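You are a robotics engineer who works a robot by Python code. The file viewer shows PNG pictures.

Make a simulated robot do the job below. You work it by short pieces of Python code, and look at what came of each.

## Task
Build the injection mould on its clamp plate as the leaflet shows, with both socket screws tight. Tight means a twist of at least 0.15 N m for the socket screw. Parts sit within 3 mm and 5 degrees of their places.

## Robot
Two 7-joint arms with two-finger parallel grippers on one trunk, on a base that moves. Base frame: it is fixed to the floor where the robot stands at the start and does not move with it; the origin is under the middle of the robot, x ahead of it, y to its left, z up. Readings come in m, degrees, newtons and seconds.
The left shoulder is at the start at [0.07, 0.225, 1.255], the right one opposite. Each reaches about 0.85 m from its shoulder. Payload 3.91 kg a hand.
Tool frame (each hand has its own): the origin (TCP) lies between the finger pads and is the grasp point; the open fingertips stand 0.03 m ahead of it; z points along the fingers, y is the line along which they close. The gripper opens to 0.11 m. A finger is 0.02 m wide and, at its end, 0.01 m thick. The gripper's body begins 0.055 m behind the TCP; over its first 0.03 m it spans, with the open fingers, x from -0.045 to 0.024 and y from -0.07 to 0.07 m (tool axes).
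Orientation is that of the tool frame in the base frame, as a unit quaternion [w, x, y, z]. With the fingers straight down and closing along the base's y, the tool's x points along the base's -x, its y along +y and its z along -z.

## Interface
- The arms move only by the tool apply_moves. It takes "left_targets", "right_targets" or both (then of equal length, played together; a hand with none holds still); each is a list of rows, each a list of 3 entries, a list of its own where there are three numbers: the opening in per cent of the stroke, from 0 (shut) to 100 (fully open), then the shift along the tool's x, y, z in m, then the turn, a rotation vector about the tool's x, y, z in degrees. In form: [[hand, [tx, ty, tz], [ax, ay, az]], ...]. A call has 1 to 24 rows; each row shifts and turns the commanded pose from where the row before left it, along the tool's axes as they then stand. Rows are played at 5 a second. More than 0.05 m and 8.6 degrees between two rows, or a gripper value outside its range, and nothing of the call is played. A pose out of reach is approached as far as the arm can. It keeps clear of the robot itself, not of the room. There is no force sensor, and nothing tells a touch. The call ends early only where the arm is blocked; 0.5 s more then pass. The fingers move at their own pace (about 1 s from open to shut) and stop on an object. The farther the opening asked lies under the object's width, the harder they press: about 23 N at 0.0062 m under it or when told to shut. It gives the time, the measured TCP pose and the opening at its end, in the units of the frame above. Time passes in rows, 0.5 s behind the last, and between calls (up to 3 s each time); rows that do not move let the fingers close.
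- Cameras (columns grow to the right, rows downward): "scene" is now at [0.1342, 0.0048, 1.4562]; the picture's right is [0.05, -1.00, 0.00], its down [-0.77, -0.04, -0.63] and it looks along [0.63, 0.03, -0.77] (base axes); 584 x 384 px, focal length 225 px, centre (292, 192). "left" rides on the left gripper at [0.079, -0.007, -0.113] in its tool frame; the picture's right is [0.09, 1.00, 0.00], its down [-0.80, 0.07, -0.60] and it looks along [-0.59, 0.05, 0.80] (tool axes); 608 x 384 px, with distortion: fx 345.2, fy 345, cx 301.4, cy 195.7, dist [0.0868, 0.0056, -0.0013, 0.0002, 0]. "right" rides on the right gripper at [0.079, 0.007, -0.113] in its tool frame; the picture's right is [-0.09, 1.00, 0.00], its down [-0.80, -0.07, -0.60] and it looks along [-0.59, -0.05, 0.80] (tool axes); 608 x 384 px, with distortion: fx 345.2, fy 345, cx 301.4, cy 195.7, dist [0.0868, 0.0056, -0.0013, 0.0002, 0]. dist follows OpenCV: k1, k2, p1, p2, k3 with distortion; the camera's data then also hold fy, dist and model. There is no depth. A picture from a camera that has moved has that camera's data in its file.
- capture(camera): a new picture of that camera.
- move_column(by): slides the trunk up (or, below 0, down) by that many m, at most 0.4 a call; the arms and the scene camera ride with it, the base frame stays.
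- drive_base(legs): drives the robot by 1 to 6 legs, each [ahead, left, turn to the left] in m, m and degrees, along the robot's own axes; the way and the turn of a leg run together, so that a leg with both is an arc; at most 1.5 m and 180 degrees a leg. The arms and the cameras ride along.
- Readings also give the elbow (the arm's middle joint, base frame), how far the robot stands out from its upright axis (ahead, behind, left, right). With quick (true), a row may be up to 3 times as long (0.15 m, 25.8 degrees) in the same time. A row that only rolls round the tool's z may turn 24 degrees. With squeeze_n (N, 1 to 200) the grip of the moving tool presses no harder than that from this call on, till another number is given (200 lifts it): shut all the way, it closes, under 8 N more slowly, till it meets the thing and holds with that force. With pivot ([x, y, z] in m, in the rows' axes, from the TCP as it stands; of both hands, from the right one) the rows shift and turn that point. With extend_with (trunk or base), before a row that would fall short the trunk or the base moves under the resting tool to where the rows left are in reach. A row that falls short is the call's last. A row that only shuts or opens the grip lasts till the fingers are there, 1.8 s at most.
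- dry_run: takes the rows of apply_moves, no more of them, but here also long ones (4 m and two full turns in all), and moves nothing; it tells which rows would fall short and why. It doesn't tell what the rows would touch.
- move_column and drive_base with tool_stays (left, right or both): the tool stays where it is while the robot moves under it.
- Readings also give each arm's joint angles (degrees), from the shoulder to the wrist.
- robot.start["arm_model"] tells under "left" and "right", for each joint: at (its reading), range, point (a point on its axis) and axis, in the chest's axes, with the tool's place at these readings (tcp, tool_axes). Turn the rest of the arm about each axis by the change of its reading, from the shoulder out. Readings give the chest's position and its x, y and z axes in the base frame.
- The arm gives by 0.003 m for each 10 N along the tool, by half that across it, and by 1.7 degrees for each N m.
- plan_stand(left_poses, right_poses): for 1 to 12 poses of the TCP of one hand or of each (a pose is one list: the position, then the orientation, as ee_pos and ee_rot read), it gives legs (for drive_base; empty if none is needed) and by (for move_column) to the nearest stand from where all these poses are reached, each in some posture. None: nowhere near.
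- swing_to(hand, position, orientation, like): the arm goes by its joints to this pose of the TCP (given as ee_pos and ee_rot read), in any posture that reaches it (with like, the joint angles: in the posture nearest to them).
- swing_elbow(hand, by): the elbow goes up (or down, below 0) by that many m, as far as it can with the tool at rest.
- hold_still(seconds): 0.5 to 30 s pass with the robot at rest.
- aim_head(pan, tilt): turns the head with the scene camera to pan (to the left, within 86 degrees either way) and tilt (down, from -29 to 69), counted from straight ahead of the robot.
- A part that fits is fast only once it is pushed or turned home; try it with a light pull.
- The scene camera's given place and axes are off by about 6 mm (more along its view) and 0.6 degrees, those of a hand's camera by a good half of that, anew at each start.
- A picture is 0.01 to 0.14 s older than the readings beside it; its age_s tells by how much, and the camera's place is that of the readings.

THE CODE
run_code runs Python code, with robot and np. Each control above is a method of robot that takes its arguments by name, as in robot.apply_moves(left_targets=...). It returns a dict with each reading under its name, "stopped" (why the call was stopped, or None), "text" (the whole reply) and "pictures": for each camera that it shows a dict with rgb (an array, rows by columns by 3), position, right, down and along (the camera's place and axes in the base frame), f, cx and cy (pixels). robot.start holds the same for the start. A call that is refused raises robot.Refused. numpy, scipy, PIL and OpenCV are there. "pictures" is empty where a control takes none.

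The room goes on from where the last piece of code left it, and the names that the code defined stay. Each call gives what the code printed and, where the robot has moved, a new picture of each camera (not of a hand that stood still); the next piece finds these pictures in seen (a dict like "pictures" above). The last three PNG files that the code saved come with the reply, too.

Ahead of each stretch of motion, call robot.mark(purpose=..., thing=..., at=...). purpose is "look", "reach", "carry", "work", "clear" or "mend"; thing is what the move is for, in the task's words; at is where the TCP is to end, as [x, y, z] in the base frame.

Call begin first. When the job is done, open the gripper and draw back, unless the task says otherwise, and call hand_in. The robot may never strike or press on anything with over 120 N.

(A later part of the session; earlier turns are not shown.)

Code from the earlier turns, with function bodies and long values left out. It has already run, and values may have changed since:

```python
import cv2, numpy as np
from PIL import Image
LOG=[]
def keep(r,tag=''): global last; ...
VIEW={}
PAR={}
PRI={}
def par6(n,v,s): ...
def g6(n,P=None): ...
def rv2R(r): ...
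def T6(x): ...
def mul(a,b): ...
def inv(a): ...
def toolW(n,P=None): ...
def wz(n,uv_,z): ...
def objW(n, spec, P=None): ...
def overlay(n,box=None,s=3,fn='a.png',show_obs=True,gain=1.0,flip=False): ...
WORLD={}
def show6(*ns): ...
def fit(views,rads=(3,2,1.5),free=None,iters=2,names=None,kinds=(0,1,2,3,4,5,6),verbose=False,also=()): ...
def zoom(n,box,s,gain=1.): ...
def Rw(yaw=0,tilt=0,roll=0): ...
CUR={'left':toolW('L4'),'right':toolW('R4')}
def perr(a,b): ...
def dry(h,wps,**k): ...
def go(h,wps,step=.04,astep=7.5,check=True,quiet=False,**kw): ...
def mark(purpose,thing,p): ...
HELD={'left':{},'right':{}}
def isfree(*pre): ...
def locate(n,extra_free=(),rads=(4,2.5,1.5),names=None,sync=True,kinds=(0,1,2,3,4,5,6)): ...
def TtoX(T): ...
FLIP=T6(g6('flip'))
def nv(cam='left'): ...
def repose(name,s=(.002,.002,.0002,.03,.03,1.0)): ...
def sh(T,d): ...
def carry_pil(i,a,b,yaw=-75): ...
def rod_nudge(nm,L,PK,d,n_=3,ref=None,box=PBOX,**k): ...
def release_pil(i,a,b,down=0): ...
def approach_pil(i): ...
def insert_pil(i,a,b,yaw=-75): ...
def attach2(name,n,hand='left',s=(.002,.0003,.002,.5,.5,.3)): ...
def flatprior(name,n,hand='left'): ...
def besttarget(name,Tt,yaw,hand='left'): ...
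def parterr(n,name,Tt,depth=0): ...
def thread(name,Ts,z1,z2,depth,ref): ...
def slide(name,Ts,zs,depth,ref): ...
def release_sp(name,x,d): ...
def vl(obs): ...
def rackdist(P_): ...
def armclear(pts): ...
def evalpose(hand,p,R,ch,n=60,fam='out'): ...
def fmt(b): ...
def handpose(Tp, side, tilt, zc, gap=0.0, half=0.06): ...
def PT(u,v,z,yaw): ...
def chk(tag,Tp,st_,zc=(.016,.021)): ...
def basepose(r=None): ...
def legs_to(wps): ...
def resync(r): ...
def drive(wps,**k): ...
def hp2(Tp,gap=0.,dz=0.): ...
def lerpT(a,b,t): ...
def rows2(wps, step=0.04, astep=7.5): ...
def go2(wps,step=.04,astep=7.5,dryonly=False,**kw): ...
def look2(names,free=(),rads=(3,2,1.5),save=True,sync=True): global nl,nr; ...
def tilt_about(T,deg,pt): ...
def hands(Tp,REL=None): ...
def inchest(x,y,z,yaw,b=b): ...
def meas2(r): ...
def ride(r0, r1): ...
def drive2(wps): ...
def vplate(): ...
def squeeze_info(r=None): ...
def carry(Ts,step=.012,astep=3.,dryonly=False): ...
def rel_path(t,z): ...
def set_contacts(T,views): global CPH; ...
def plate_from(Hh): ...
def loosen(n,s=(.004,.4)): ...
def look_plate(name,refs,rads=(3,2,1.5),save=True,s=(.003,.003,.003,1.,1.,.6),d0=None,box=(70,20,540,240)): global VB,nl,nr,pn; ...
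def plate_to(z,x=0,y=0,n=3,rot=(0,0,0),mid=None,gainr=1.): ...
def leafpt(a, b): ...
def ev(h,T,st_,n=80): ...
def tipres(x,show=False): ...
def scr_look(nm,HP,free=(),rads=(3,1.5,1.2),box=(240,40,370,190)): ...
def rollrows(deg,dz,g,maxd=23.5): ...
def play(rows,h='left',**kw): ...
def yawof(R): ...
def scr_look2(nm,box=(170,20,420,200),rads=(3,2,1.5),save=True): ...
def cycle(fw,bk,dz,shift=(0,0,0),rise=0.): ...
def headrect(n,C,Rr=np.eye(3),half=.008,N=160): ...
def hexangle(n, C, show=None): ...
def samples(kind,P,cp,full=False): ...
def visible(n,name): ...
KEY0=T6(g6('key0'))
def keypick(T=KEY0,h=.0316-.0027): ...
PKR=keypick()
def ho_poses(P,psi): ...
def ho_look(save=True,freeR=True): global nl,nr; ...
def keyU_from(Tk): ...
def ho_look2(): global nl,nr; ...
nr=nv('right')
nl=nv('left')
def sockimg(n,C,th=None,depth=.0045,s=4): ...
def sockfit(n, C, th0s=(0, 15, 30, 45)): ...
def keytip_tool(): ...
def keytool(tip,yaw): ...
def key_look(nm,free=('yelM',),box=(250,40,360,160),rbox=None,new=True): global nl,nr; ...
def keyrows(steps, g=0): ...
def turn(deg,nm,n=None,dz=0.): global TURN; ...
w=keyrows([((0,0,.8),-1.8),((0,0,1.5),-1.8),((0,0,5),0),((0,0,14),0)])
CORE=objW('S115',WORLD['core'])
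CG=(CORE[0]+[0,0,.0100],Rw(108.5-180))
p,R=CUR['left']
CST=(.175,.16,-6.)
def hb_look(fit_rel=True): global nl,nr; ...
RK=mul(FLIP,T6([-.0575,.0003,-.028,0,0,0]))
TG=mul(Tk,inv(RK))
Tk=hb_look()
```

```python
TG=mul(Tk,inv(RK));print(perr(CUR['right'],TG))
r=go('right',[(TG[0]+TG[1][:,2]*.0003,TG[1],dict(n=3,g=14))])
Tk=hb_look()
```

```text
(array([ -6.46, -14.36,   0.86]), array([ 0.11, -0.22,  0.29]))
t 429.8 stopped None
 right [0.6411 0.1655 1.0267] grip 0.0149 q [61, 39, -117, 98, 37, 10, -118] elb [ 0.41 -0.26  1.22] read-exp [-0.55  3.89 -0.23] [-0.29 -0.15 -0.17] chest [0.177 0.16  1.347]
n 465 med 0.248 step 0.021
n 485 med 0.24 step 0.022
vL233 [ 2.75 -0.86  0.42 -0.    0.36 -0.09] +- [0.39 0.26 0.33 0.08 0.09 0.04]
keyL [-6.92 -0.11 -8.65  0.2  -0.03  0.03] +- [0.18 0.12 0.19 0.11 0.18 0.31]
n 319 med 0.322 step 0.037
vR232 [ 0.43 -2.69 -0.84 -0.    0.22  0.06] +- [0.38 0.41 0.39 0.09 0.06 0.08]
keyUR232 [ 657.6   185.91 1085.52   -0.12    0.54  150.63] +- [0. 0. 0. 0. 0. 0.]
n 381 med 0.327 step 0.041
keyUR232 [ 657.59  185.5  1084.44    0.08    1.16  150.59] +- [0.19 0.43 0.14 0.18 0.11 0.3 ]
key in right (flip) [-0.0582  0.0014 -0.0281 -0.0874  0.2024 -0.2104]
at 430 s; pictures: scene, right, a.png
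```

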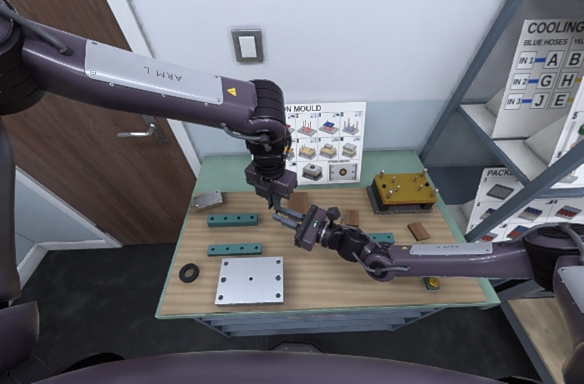

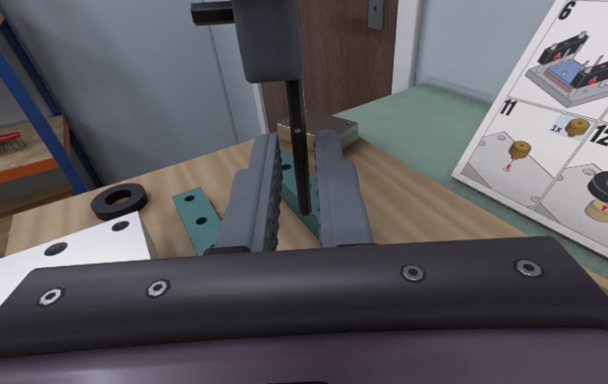

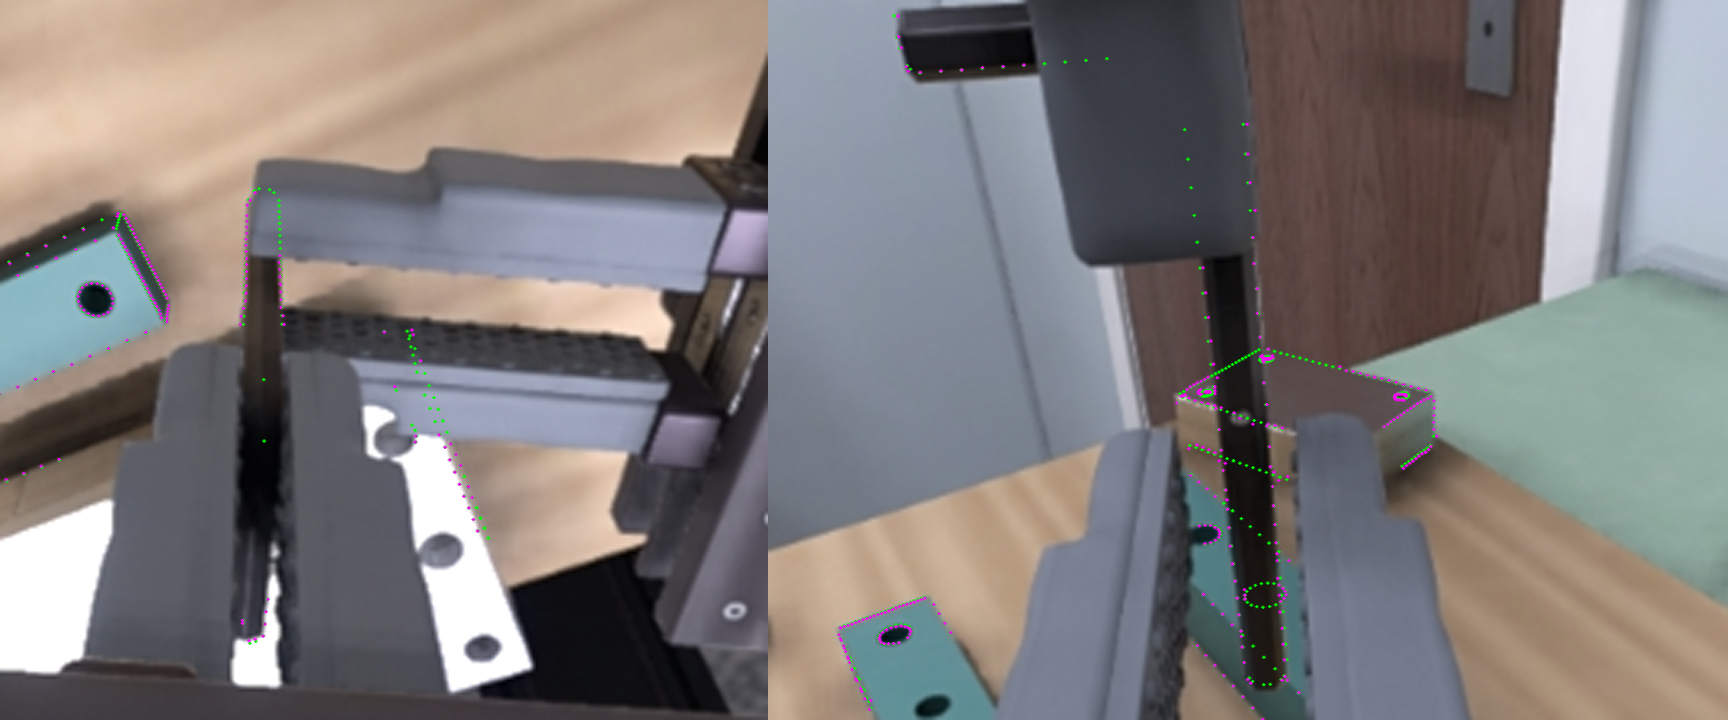

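```python
pR,RR=CUR['right']
r=go2([dict(right=(pR+RR[:,1]*.0006+RR[:,2]*.0003,RR),n=1),dict(g={'left':0,'right':0},n=1)])
assert .004<r['right_grip_width']<.0078
pL,RL=CUR['left']
r=go2([dict(g={'left':20,'right':0},n=1),dict(left=(pL+[0,0,.045],RL),n=2)])
HELD['left'].pop('key');par6('keyR',[-.058,.0004,-.0281,0,0,0],[.0007,.0003,.0007,3,1,.5]);HELD['right']['key']=('key','keyR',('flip','flip','tool'))
nr=nv('right');fit([nr],(4,2.5,1.5),isfree('keyR'),names=['key']);show6('keyR');overlay(nr,(150,0,450,225),3.2,gain=1.3);
```

```text
t 430.7 stopped None
 left [0.6488 0.1907 1.0936] grip 0.0056 q [120, 17, -126, 102, -59, 23, -32] elb [0.53 0.43 1.48] read-exp [-2.75  1.5  -0.61] [-0.02 -0.3   0.02]
 right [0.6388 0.1638 1.0262] grip 0.0057 q [61, 39, -117, 98, 37, 10, -118] elb [ 0.41 -0.26  1.22] read-exp [-3.23  2.36 -0.45] [-0.02 -0.15 -0.06] chest [0.177 0.16  1.347]
t 432.2 stopped None
 left [0.6494 0.1895 1.137 ] grip 0.0223 q [125, 18, -124, 102, -62, 28, -33] elb [0.51 0.44 1.5 ] read-exp [-2.22  0.25 -2.21] [-0.02 -0.3   0.02]
 right [0.6385 0.1639 1.0263] grip 0.0057 q [61, 39, -117, 98, 37, 10, -118] elb [ 0.41 -0.26  1.22] read-exp [-3.54  2.43 -0.35] [-0.1  -0.02 -0.06] chest [0.177 0.16  1.347]
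n 44 med 0.263 step 0.001
keyR [-58.     0.43 -28.22  -0.82   0.39  -0.23] +- [0.09 0.11 0.56 1.39 0.5  0.15]
at 432 s; pictures: scene, right, left, a.png
```

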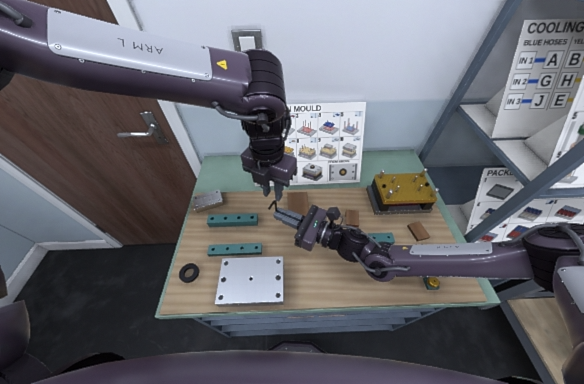

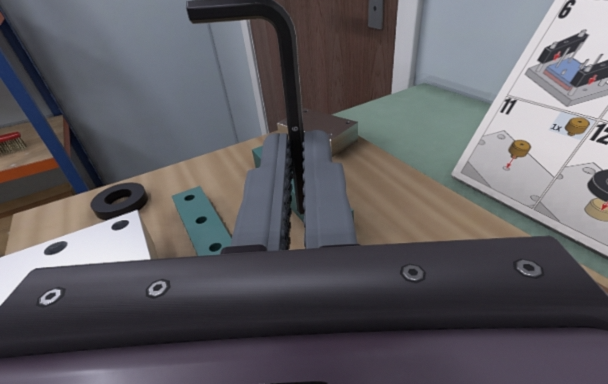

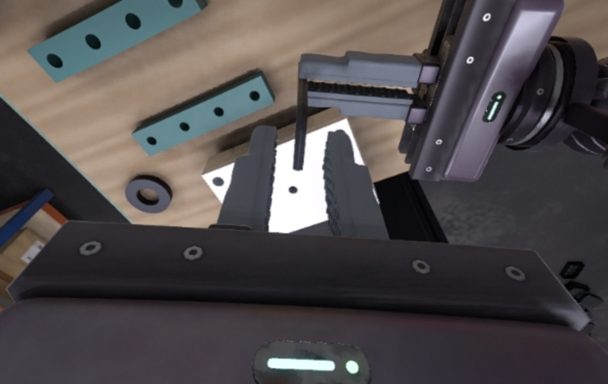

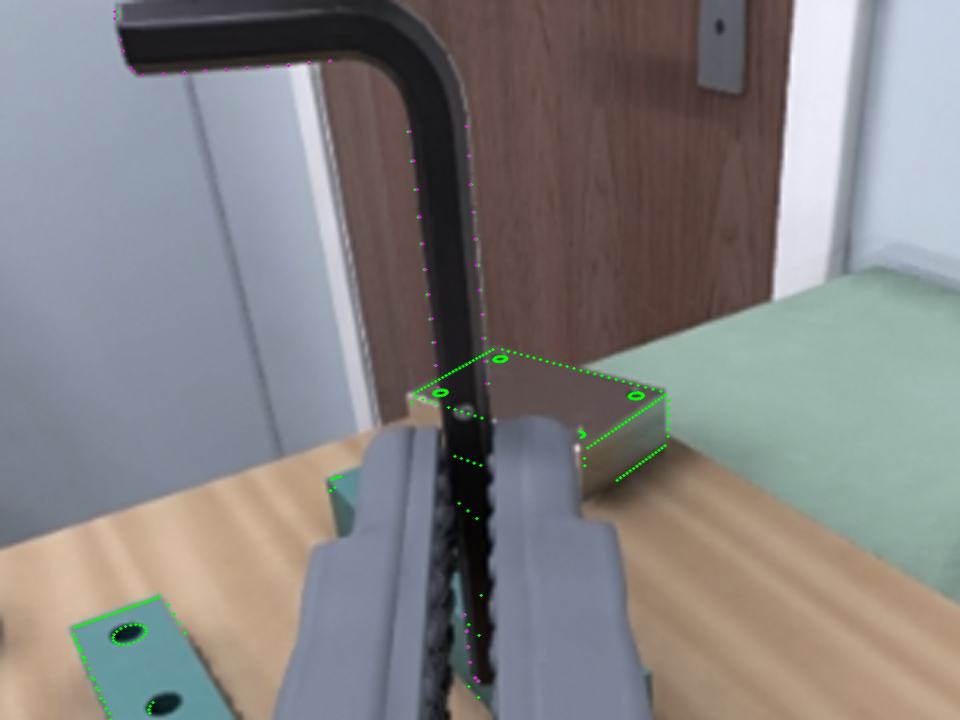

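```python
resync(last);pL,RL=CUR['left'];pR,RR=CUR['right'];yl=yawof(RL)%360-360;print(yl)
PD=mul(KEY0,inv(mul(FLIP,T6([-.058,.0004,-.0282,0,0,0]))));print(PD[0],yawof(PD[1]))
mark('carry','hex key',PD[0])
w=[];Rv=Rw(240.5);pv=PD[0]+[0,0,.055]
for i in range(1,23):
    t=min(i/17,1);s=min(i/12,1)
    L=(pL+(CG[0]+[-.01,-.01,.0]-pL)*[s,s,0]+[0,0,(1.0-pL[2])*max(0,(i-3)/14) if i<=17 else 1.0-pL[2]],Rw(yl+(-71.5-yl)*t))
    if i>17: L=lerpT((CG[0]*[1,1,0]+[-.01,-.01,1.0],Rw(-71.5)),(CG[0]+[0,0,.042],Rw(-71.5)),(i-17)/5)
    if i<=3: R_=(pR,RR)
    elif i<=14: R_=lerpT((pR,RR),(pv,Rv),(i-3)/11)
    else: k=(i-14)/8;R_=(pv-[0,0,.014*k],Rv@rv2R([0,0,np.radians((240.5-76.85)*k)]))
    w.append(dict(left=L,right=R_,g={'left':20+52*min(i/8,1),'right':0}))
go2(w,step=.05,astep=24,dryonly=True)
r=go2(w,step=.05,astep=24)
nr=nv('right');loosen(nr,(.003,.2));fit([nr],(10,7,4),isfree('v'+nr),names=['cav','hold','Hold','board'],verbose=False);locate(nr,('keyR',),names=['key','cav','hold','Hold','board'],rads=(3,2,1.5));overlay(nr,(0,0,608,260),2,gain=1.4);print(perr(CUR['right'],PD))
```

```text
-209.37546419420835
[0.6623 0.1273 0.9022] 76.8488952043543
22 every row is in reach
t 437.8 stopped None
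 left [0.8141 0.447  0.9503] grip 0.0787 q [88, 30, -120, 48, -64, 19, 46] elb [0.54 0.49 1.33] read-exp [-0.26  0.47  2.35] [0.   0.   0.06]
 right [0.6657 0.1267 0.9423] grip 0.0057 q [78, 6, -100, 70, -76, -8, 71] elb [ 0.51 -0.11  1.28] read-exp [ 3.41 -0.56 -0.86] [ 0.    0.   -0.01] chest [0.179 0.162 1.346]
n 54 med 0.363 step 0.002
n 98 med 0.25 step 0.0
vR235 [-0.44 -0.11 -0.66  0.07 -0.24  0.05] +- [0.39 0.6  0.3  0.18 0.12 0.18]
keyR [-58.01   0.44 -28.14  -1.36   0.35  -0.21] +- [0.09 0.09 0.55 1.36 0.47 0.14]
 vision-expected [ 3.04 -0.92 -1.19] [ 0.03 -0.19  0.08]
(array([ 3.04, -0.92, 39.81]), array([ 0.04, -0.19,  0.08]))
at 438 s; pictures: scene, right, left, a.png
```

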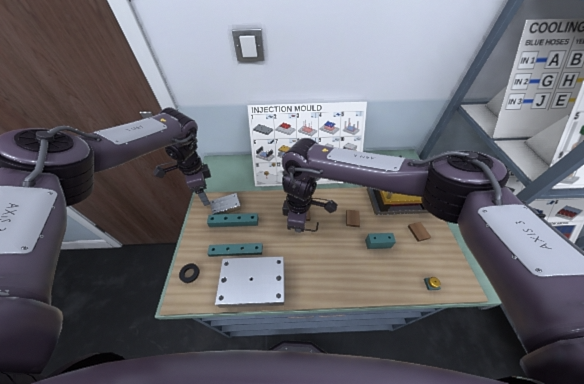

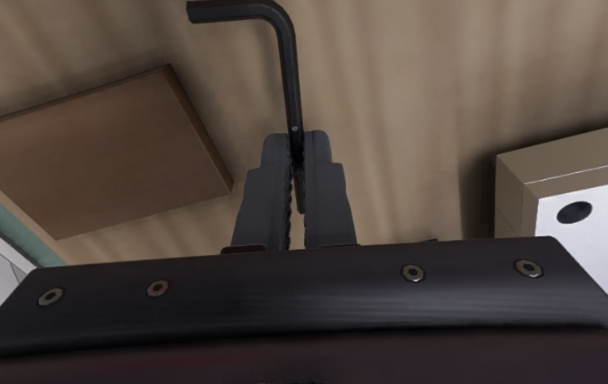

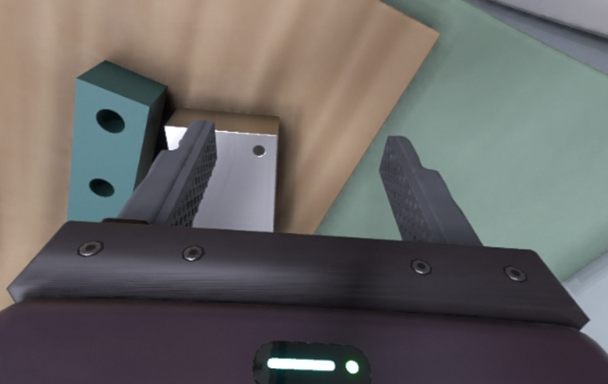

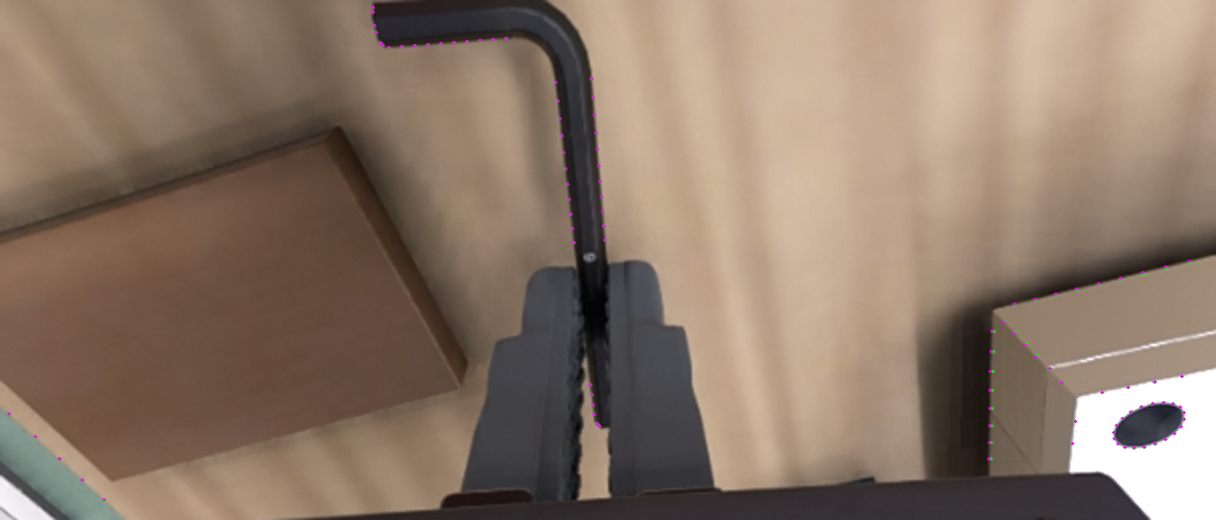

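```python
ims=[]
for tag,r_ in LOG[-3:]:
    print(r_['time'],list(r_['pictures'].keys()))
    if 'scene' in r_['pictures']: ims.append(cv2.resize(r_['pictures']['scene']['rgb'][150:260,160:290],None,fx=5,fy=5,interpolation=cv2.INTER_CUBIC))
ns=nv('scene');ims.append(zoom(ns,(160,150,290,260),5));print(len(ims))
Image.fromarray(np.hstack(ims[-3:])).save('a.png')
nl=nv('left');overlay(nl,(0,0,608,260),2,'b.png',gain=1.2)
print(last['text'])
rows,cur,g=None,None,None
for i,x in enumerate(w): print(i+1,x['left'][0].round(3),round(yawof(x['left'][1]),1),x['g']['left'])
```

```text
430.7 []
432.2 []
437.8 []
1
time: 437.8
left_ee_pos: [0.8557, 0.361, 0.9503]
left_ee_rot: [0.0, 0.625, 0.781, 0.0]
left_grip_width: 0.0787
left_joint angles: [87.5, 30.5, -119.9, 47.5, -64.3, 18.6, 45.8]
left_elbow: [0.5882, 0.4329, 1.326]
right_ee_pos: [0.6752, 0.0576, 0.9423]
right_ee_rot: [0.0, -0.58, 0.814, 0.0]
right_grip_width: 0.0057
right_joint angles: [78.2, 6.1, -99.6, 69.5, -75.5, -7.5, 71.2]
right_elbow: [0.4969, -0.1618, 1.28]
left joints allow a turn about the tool's z of: [230.0, -150.0]
right joints allow a turn about the tool's z of: [100.0, -270.0]
trunk travel left (down, up): [-0.843, 0.097]
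robot x, y, heading: [0.1883, 0.1462, -11.2]
stands out: [0.673, 0.265, 0.44, 0.307]
chest position: [0.1949, 0.143, 1.3464]
chest axes: [[0.9807, -0.1956, -0.0053], [0.1955, 0.9807, -0.0013], [0.0054, 0.0003, 1.0]]
head pan, tilt: [2.6, 50.6]
1 [0.662 0.21  1.137] 158.7 26.5
2 [0.675 0.231 1.137] 166.8 33.0
3 [0.688 0.251 1.137] 175.0 39.5
4 [0.701 0.272 1.127] -176.9 46.0
5 [0.714 0.292 1.117] -168.8 52.5
6 [0.727 0.313 1.108] -160.7 59.0
7 [0.74  0.334 1.098] -152.6 65.5
8 [0.753 0.354 1.088] -144.5 72.0
9 [0.766 0.375 1.078] -136.4 72
10 [0.778 0.395 1.068] -128.3 72
11 [0.791 0.416 1.059] -120.2 72
12 [0.804 0.437 1.049] -112.1 72
13 [0.804 0.437 1.039] -103.9 72
14 [0.804 0.437 1.029] -95.8 72
15 [0.804 0.437 1.02 ] -87.7 72
16 [0.804 0.437 1.01 ] -79.6 72
17 [0.804 0.437 1.   ] -71.5 72
18 [0.806 0.439 0.99 ] -71.5 72
19 [0.808 0.441 0.979] -71.5 72
20 [0.81  0.443 0.969] -71.5 72
21 [0.812 0.445 0.958] -71.5 72
22 [0.814 0.447 0.948] -71.5 72
at 438 s; pictures: a.png, b.png
```

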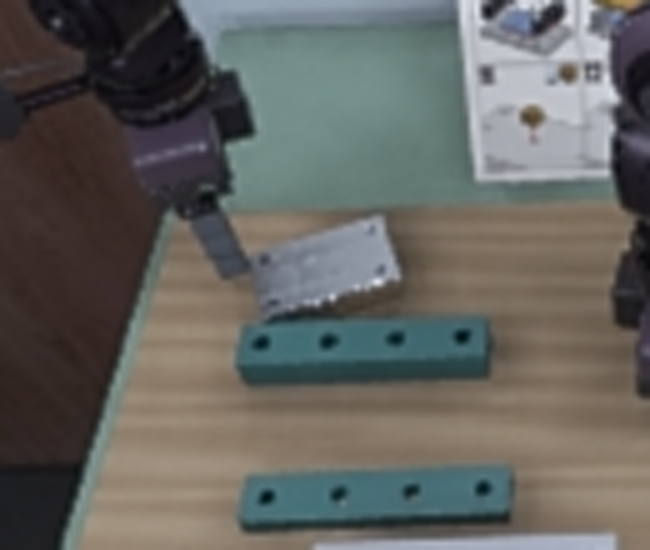

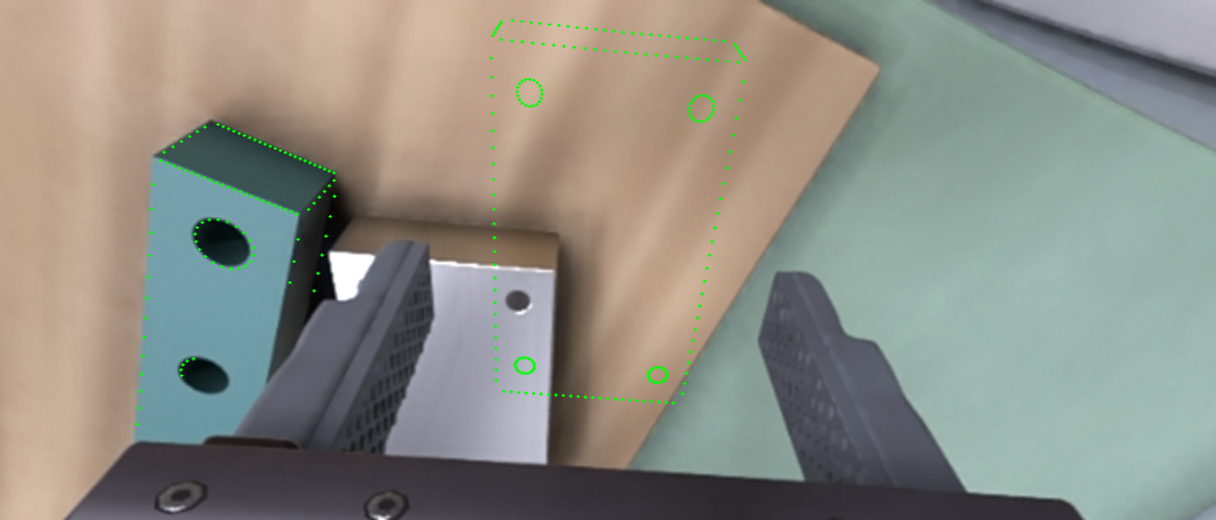

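```python
zc=.896
print(wz(nl,(259,150),zc),wz(nl,(278,134),zc),wz(nl,(165,126),zc))
for px_ in((160+262/5,150+262/5),(160+372/5,150+231/5),(160+381/5,150+270/5),(160+272/5,150+302/5)): print(wz(ns,px_,zc))
print({k:round(PAR[k],4) for k in('oL','oW','oT','oE','HL','HW','HT')});show6(WORLD['Hold'][1],WORLD['core'][1])
```

```text
[0.7986 0.4242 0.896 ] [0.8048 0.4376 0.896 ] [0.7487 0.4178 0.896 ]
[0.7951 0.4235 0.896 ]
[0.819  0.3479 0.896 ]
[0.7834 0.3375 0.896 ]
[0.7599 0.4106 0.896 ]
{'oL': np.float64(0.0963), 'oW': np.float64(0.0572), 'oT': np.float64(0.0235), 'oE': np.float64(0.0029), 'HL': np.float64(0.1668), 'HW': np.float64(0.0322), 'HT': np.float64(0.0297)}
Hold_82 [724.64 344.39 900.54  -0.01  -0.    89.41] +- [0. 0. 0. 0. 0. 0.]
core0 [814.32 446.58 895.95  -0.    -0.   108.5 ] +- [0. 0. 0. 0. 0. 0.]
at 438 s; pictures: none, as the robot has not moved
```

```python
par6('core1',[.790,.381,.896,0,0,108.],[.004,.004,.0002,.03,.03,3]);WORLD['core']=('core','core1','w');pH=repose('Hold',s=(.001,.001,.0002,.03,.03,.5))
for k in(nl,ns): VIEW[k]['objs']['core']=WORLD['core'];VIEW[k]['objs']['Hold']=WORLD['Hold']
loosen(nl,(.002,.2));loosen(ns,(.002,.2))
fit([ns],(3,2),isfree('v'+ns),names=['cav','hold','Hold','yel','shold','board'],verbose=False);fit([nl],(4,2.5),isfree('v'+nl),names=['Hold','board'],verbose=False)
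fit([nl,ns],(8,5,3,2,1.5),isfree('core1'),names=['core'])
fit([nl,ns],(2,1.5),isfree('core1',pH,'v'+nl,'v'+ns),names=['core','Hold','board','cav','hold']);show6('core1',pH,'v'+nl,'v'+ns)
overlay(nl,(0,0,608,260),2,'b.png',gain=1.2);overlay(ns,(160,170,290,260),8,'a.png')
CORE=objW(nl,WORLD['core']);HT_=objW(nl,WORLD['Hold'])
cs=np.array([[a*PAR['HL']/2,b*PAR['HW']/2,0] for a in(1,-1) for b in(1,-1)])@HT_[1].T+HT_[0]
print('holder corners in core frame (mm)',((cs-CORE[0])@CORE[1]*1e3).round(1))
```

```text
n 1142 med 0.115 step 0.001
n 109 med 0.154 step 0.046
n 1580 med 0.131 step 0.006
n 1577 med 0.131 step 0.031
core1 [792.81 381.74 895.97   0.     0.   108.68] +- [0.58 0.51 0.19 0.03 0.03 0.25]
Hold_237 [724.66 344.5  900.57  -0.01  -0.    89.47] +- [0.55 0.48 0.19 0.03 0.03 0.2 ]
vL237 [ 0.6  -0.37 -0.1  -0.05 -0.01 -0.04] +- [0.63 0.59 0.57 0.15 0.16 0.17]
vS236 [ 0.84  0.52  0.49  0.01  0.03 -0.03] +- [1.18 1.19 0.92 0.08 0.11 0.06]
holder corners in core frame (mm) [[ 70.6  64.3   4.6]
 [ 60.   33.8   4.6]
 [-86.9 119.1   4.6]
 [-97.5  88.7   4.6]]
at 438 s; pictures: b.png, a.png
```

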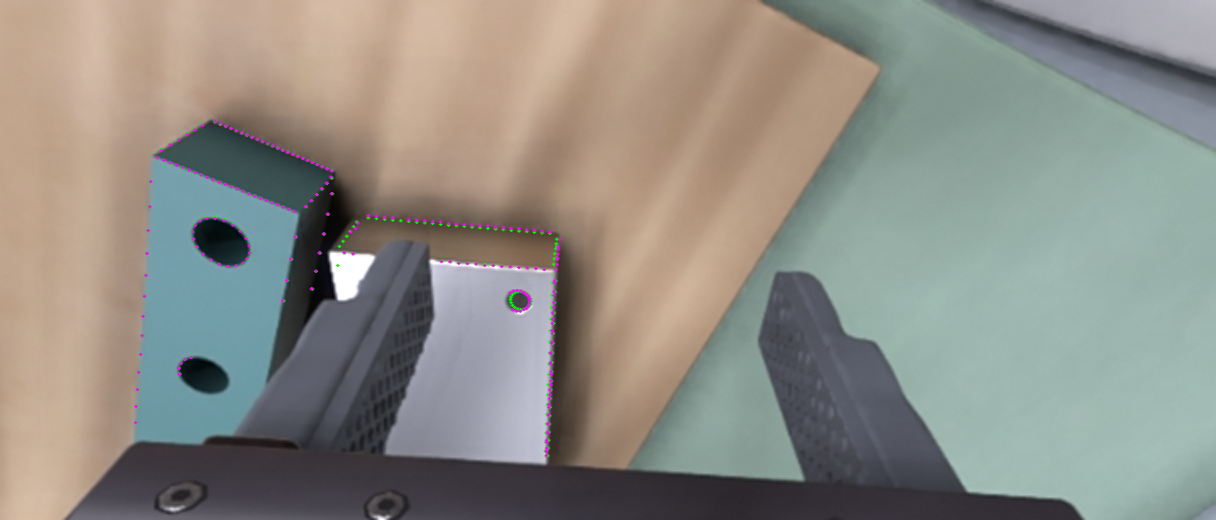

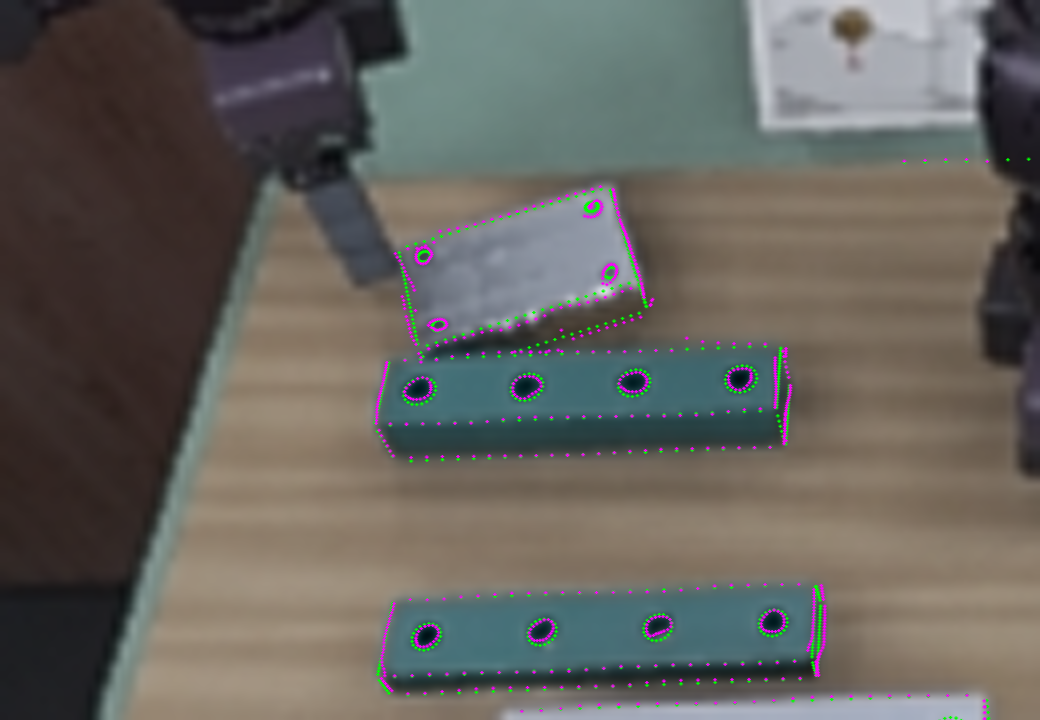

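```python
def coregrip(T,dx=-.004): return mul(T,mul(T6([dx,0,.012,0,0,180]),FLIP))
CG=coregrip(CORE);print(CG[0],yawof(CG[1]))
CUR['left']=toolW(nl);e=CUR['right'][0]-PD[0]
w=[dict(left=sh(CG,[0,.015,.044]),right=sh(PD,[e[0]*.3,e[1]*.3,.012]),n=3,g={'left':64,'right':0}),dict(left=sh(CG,[0,0,.034]),right=sh(PD,[e[0]*.3,e[1]*.3,-.0012]),n=3)]
r=go2(w)
nr=nv('right');loosen(nr,(.003,.2));locate(nr,('keyR',),names=['key','cav','hold','Hold','board'],rads=(6,4,2,1.5));print('key vs old place',perr(objW(nr,HELD['right']['key']),KEY0))
nl=nv('left');loosen(nl,(.003,.2));PRI['oW']=(.0585,.002);PRI['oL']=(.0965,.002);locate(nl,('core1','oW','oL'),names=['core','Hold','hold','board'],rads=(6,4,2,1.5));print(PAR['oW'],PAR['oL'])
CORE=objW(nl,WORLD['core']);CG=coregrip(CORE);print(perr(CUR['left'],CG))
Image.fromarray(np.vstack([overlay(k,(0,0,608,260),2,fn=None,gain=1.2) for k in(nl,nr)])).save('a.png')
```

```text
[0.7941 0.3779 0.908 ] -71.32268333776689
t 439.5 stopped None
 left [0.7941 0.3789 0.9406] grip 0.0705 q [87, 29, -117, 56, -64, 13, 55] elb [0.55 0.48 1.32] read-exp [-0.04  0.98 -1.37] [-0.   -0.   -0.11]
 right [0.6629 0.1272 0.9022] grip 0.0057 q [74, 4, -102, 64, -71, -9, 68] elb [ 0.51 -0.1   1.26] read-exp [-0.28  0.23  1.24] [ 0.08 -0.09 -0.07] chest [0.179 0.162 1.349]
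n 55 med 0.203 step 0.0
vR238 [-0.53  0.1   0.37  0.    0.   -0.  ] +- [1.13 1.97 2.05 0.2  0.2  0.2 ]
keyR [-58.06   0.42 -28.2   -0.88   0.22  -0.11] +- [0.09 0.1  0.56 1.4  0.49 0.16]
 vision-expected [-0.6   0.46  2.32] [ 0.08 -0.08 -0.02]
key vs old place (array([0.29, 0.17, 1.03]), array([-0.33, -0.88, -0.13]))
n 272 med 0.295 step 0.019
vL239 [ 0.22 -0.48  0.79  0.05 -0.12  0.03] +- [0.14 0.17 0.27 0.15 0.13 0.08]
core1 [792.69 381.4  895.92   0.     0.   108.48] +- [0.11 0.15 0.18 0.03 0.03 0.1 ]
 vision-expected [ 0.23  0.37 -0.13] [ 0.06 -0.05 -0.09]
0.05971287769450076 0.09681586000623407
(array([ 0.36,  0.71, 33.92]), array([ 0.06, -0.05,  0.1 ]))
at 439 s; pictures: scene, right, left, a.png
```

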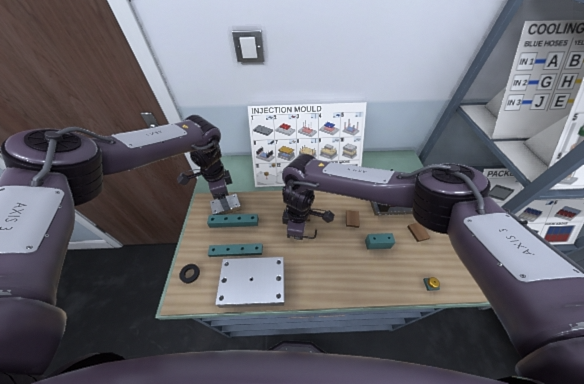

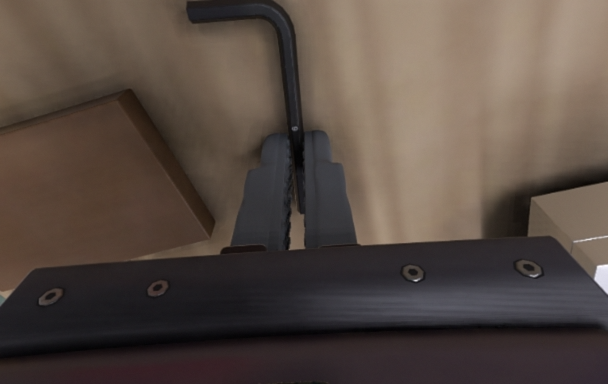

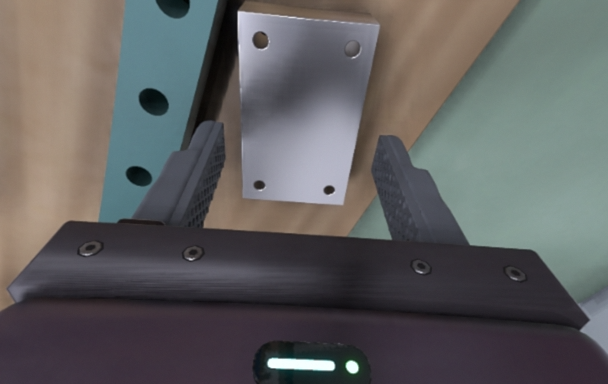

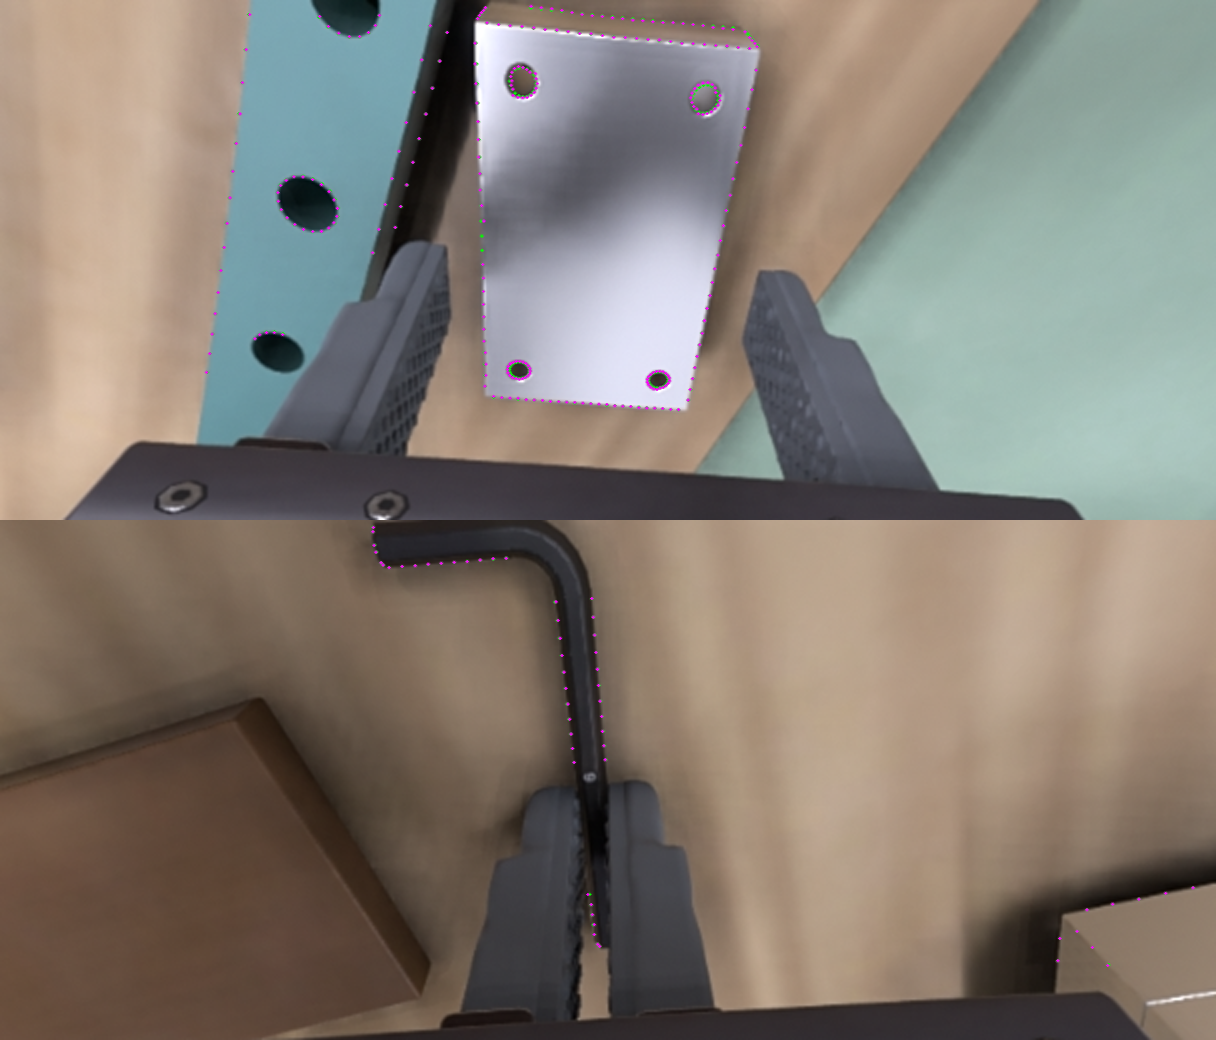

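```python
import inspect
from PIL import Image
ims=[]
for c in ['scene','left','right']:
    r=robot.capture(camera=c); Image.fromarray(r['pictures'][c]['rgb']).resize((1216,768) if c!='scene' else (1168,768),Image.LANCZOS).save('/tmp/c_%s.png'%c)
print(CG, CORE)
```

```text
(array([0.794 , 0.3776, 0.9079]), array([[-0.317 ,  0.9484, -0.    ],
       [ 0.9484,  0.317 ,  0.0001],
       [ 0.0001, -0.    , -1.    ]])) (array([0.7927, 0.3814, 0.8959]), array([[-0.317 , -0.9484,  0.    ],
       [ 0.9484, -0.317 , -0.0001],
       [ 0.0001,  0.    ,  1.    ]]))
at 439 s; pictures: c_scene.png, c_left.png, c_right.png
```

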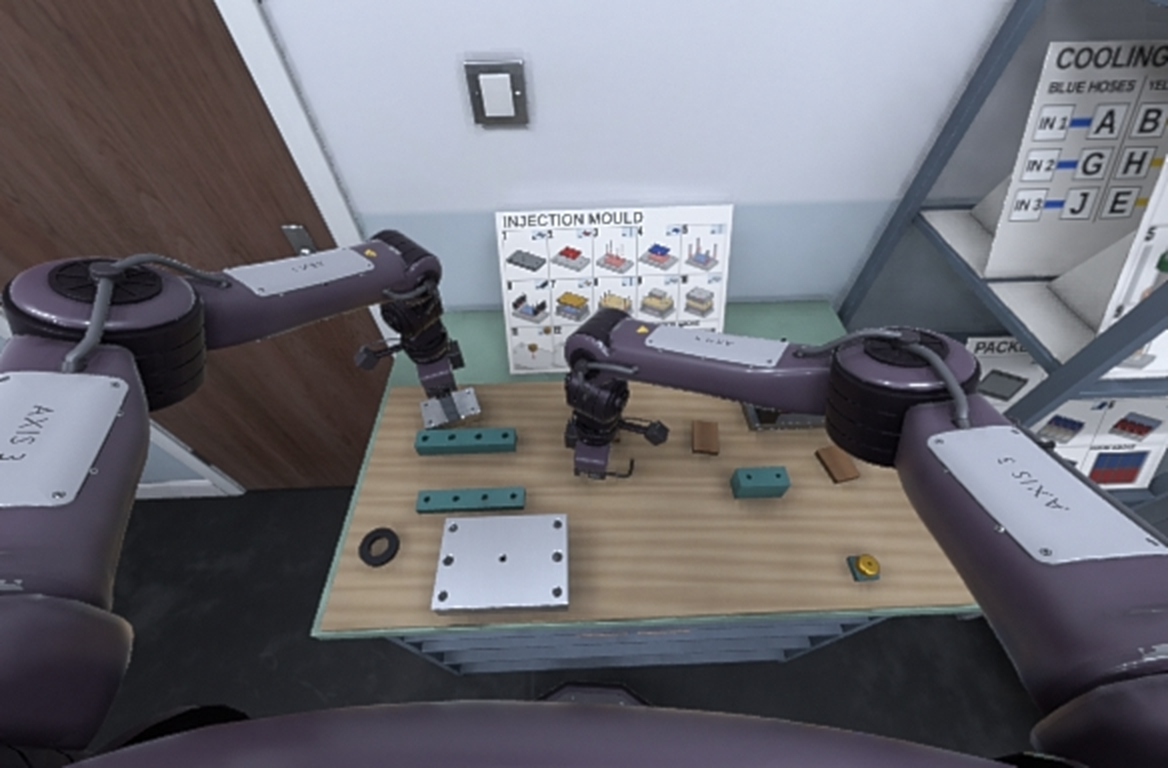

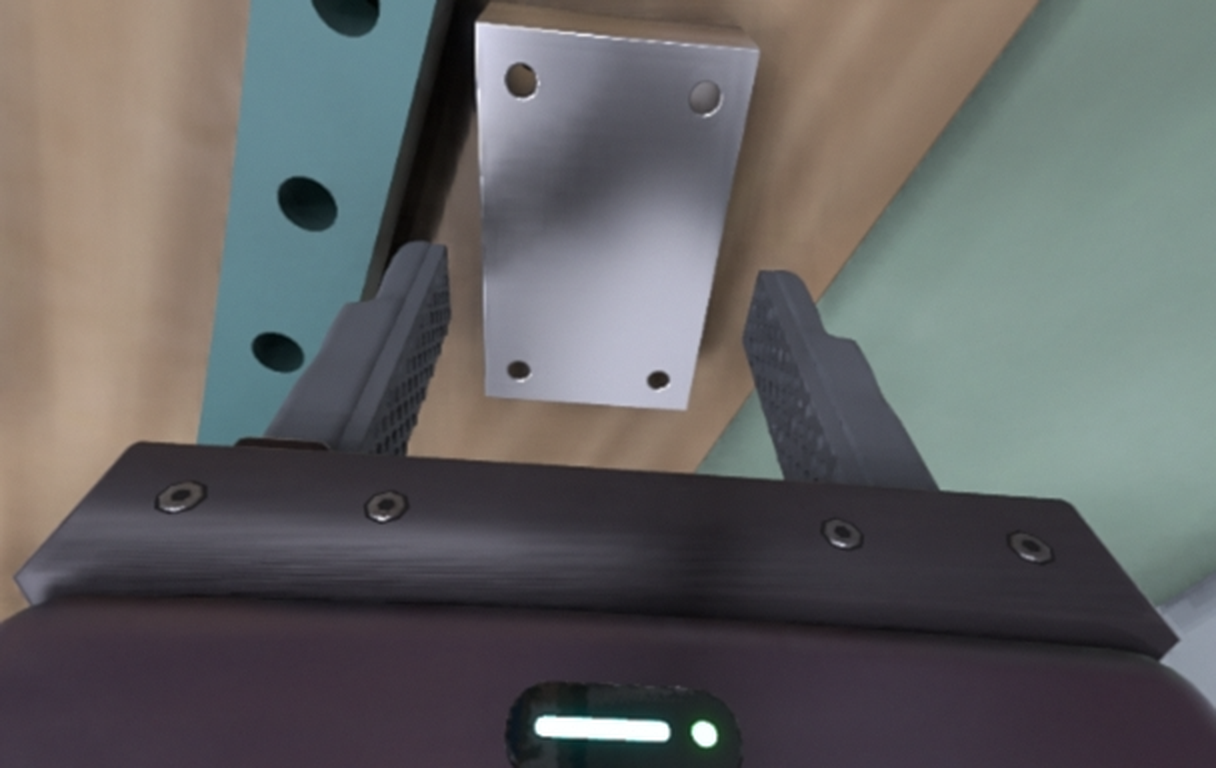

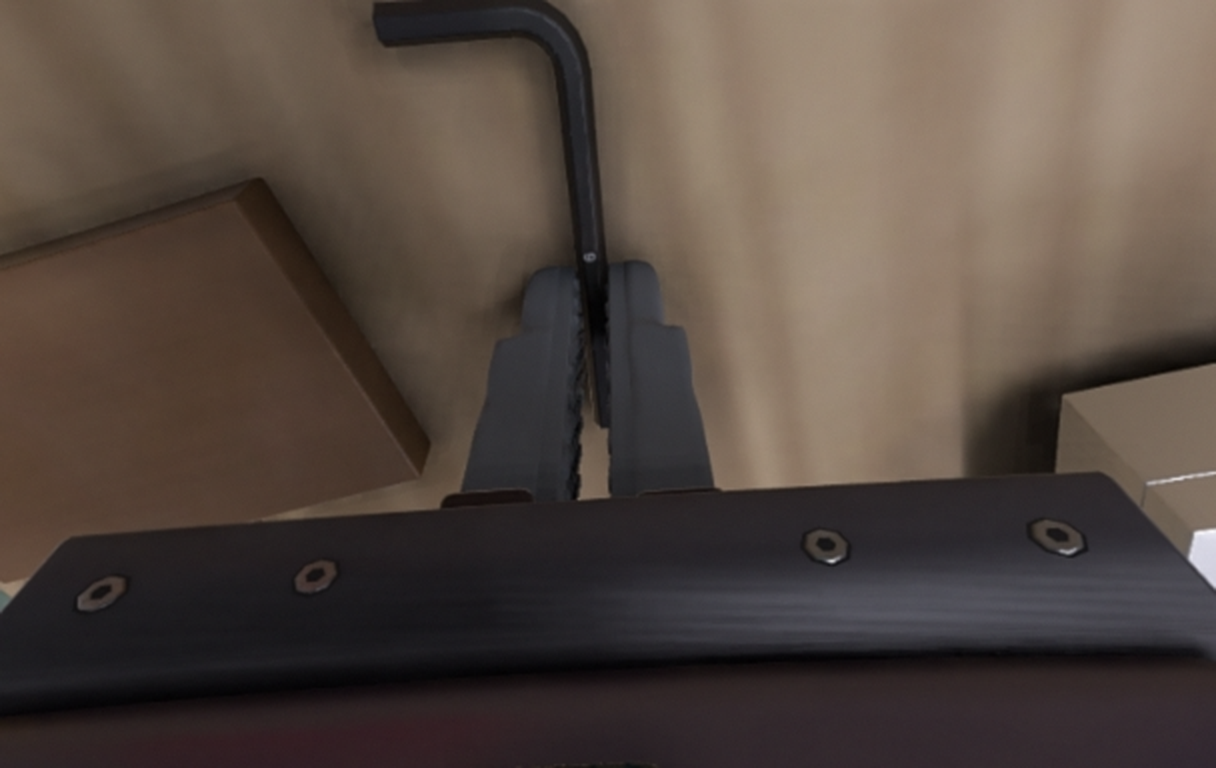

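```python
n=nv('left'); locate(n,(),names=['core','Hold','board'],sync=False)
print(WORLD['core'], g6(WORLD['core'][1]))
p,R=CUR['right']
b=basepose();print(b)
def fromchest(x,y,b):
    c,s=np.cos(np.radians(b[2])),np.sin(np.radians(b[2]));return np.array([b[0]+c*x-s*y,b[1]+s*x+c*y])
pk=np.r_[fromchest(.47,-.0,b),1.07];print(pk)
wp=[(p,R,{'g':20,'n':3}),(p+[0,0,.04],R,{'g':20}),(pk,Rw(51+b[2],0,0),{'g':45})]
dry('right',wp)
```

```text
n 272 med 0.331 step 0.045
vL240 [ 0.29 -0.43  0.75 -0.   -0.05  0.02] +- [0.07 0.07 0.1  0.08 0.08 0.04]
 vision-expected [ 0.07  0.05 -0.05] [-0.05  0.07 -0.01]
('core', 'core1', 'w') [  0.7927   0.3814   0.8959   0.0035   0.0012 108.483 ]
[ 0.1723  0.1648 -5.3   ]
[0.6403 0.1214 1.07  ]
9 rows: every row is in reach
at 439 s; pictures: scene
```

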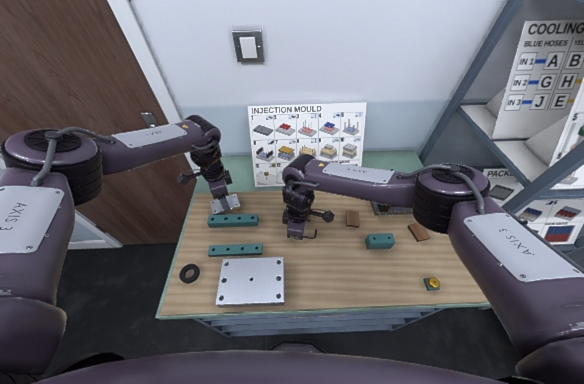

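```python
mark('clear','hex key',pk)
r=go('right',wp); HELD['right'].pop('key',None)
n=nv('left'); locate(n,(),names=['core','Hold','board'],sync=False)
print(perr(toolW(n),CG))
```

```text
t 442.2 stopped None
 right [0.6406 0.1233 1.0683] grip 0.0499 q [105, 9, -112, 90, -71, 15, 120] elb [ 0.51 -0.12  1.42] read-exp [ 0.35  1.94 -1.7 ] [ 0.26 -0.   -0.28] chest [0.179 0.161 1.346]
n 274 med 0.309 step 0.014
vL241 [-0.15 -0.36  0.36  0.02 -0.01  0.03] +- [0.07 0.07 0.1  0.08 0.08 0.04]
 vision-expected [-0.76  0.   -0.43] [-0.05  0.12 -0.01]
(array([-0.39,  0.71, 33.49]), array([0.01, 0.07, 0.09]))
at 442 s; pictures: scene, right
```

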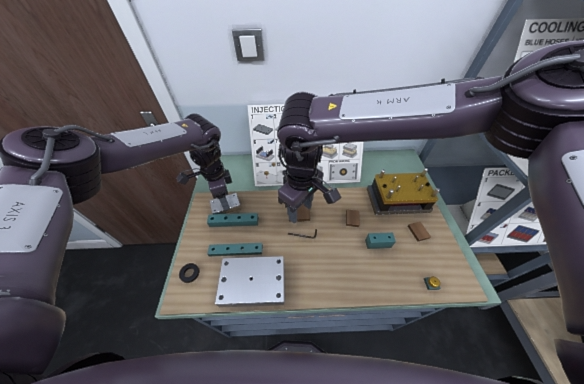

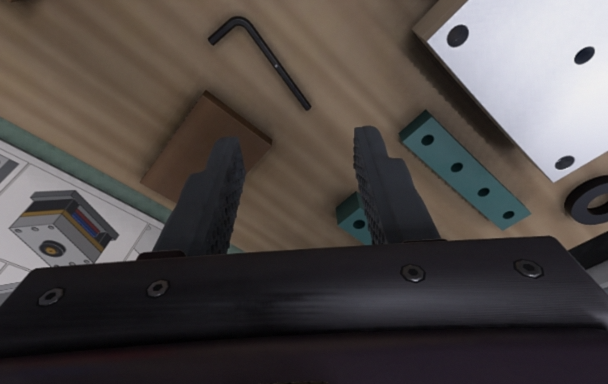

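```python
CUR['left']=toolW(n)
mark('reach','core insert',CG[0])
r=go('left',[(CG[0]+[0,0,.012],CG[1],{'n':2}),(CG[0],CG[1],{'n':2})],quiet=True)
r=go('left',[(CG[0],CG[1],{'g':0,'n':1})])
pn=repose('core',s=(.002,.002,.0003,.3,.3,1.0))
n=nv('left'); locate(n,(pn,),names=['core','Hold','board'],sync=False)
print(perr(toolW(n),CG)); overlay(n,s=2,fn='/tmp/a.png')
```

```text
t 444.5 stopped None
 left [0.7937 0.3773 0.9087] grip 0.0592 q [83, 26, -118, 52, -61, 13, 55] elb [0.55 0.47 1.3 ] read-exp [-0.24 -0.32  0.78] [-0.26  0.03  0.01] chest [0.179 0.161 1.346]
n 237 med 0.387 step 0.059
vL242 [ 1.05  0.09 -0.28  0.07 -0.02  0.03] +- [0.07 0.13 0.19 0.09 0.09 0.06]
core_241 [793.69 381.46 895.85  -0.04   0.16 108.52] +- [0.08 0.13 0.2  0.15 0.21 0.08]
 vision-expected [ 1.3  -1.19  0.27] [-0.15 -0.01  0.06]
(array([ 1.3 , -1.19,  0.27]), array([-0.15, -0.01,  0.06]))
at 445 s; pictures: scene, left, a.png
```

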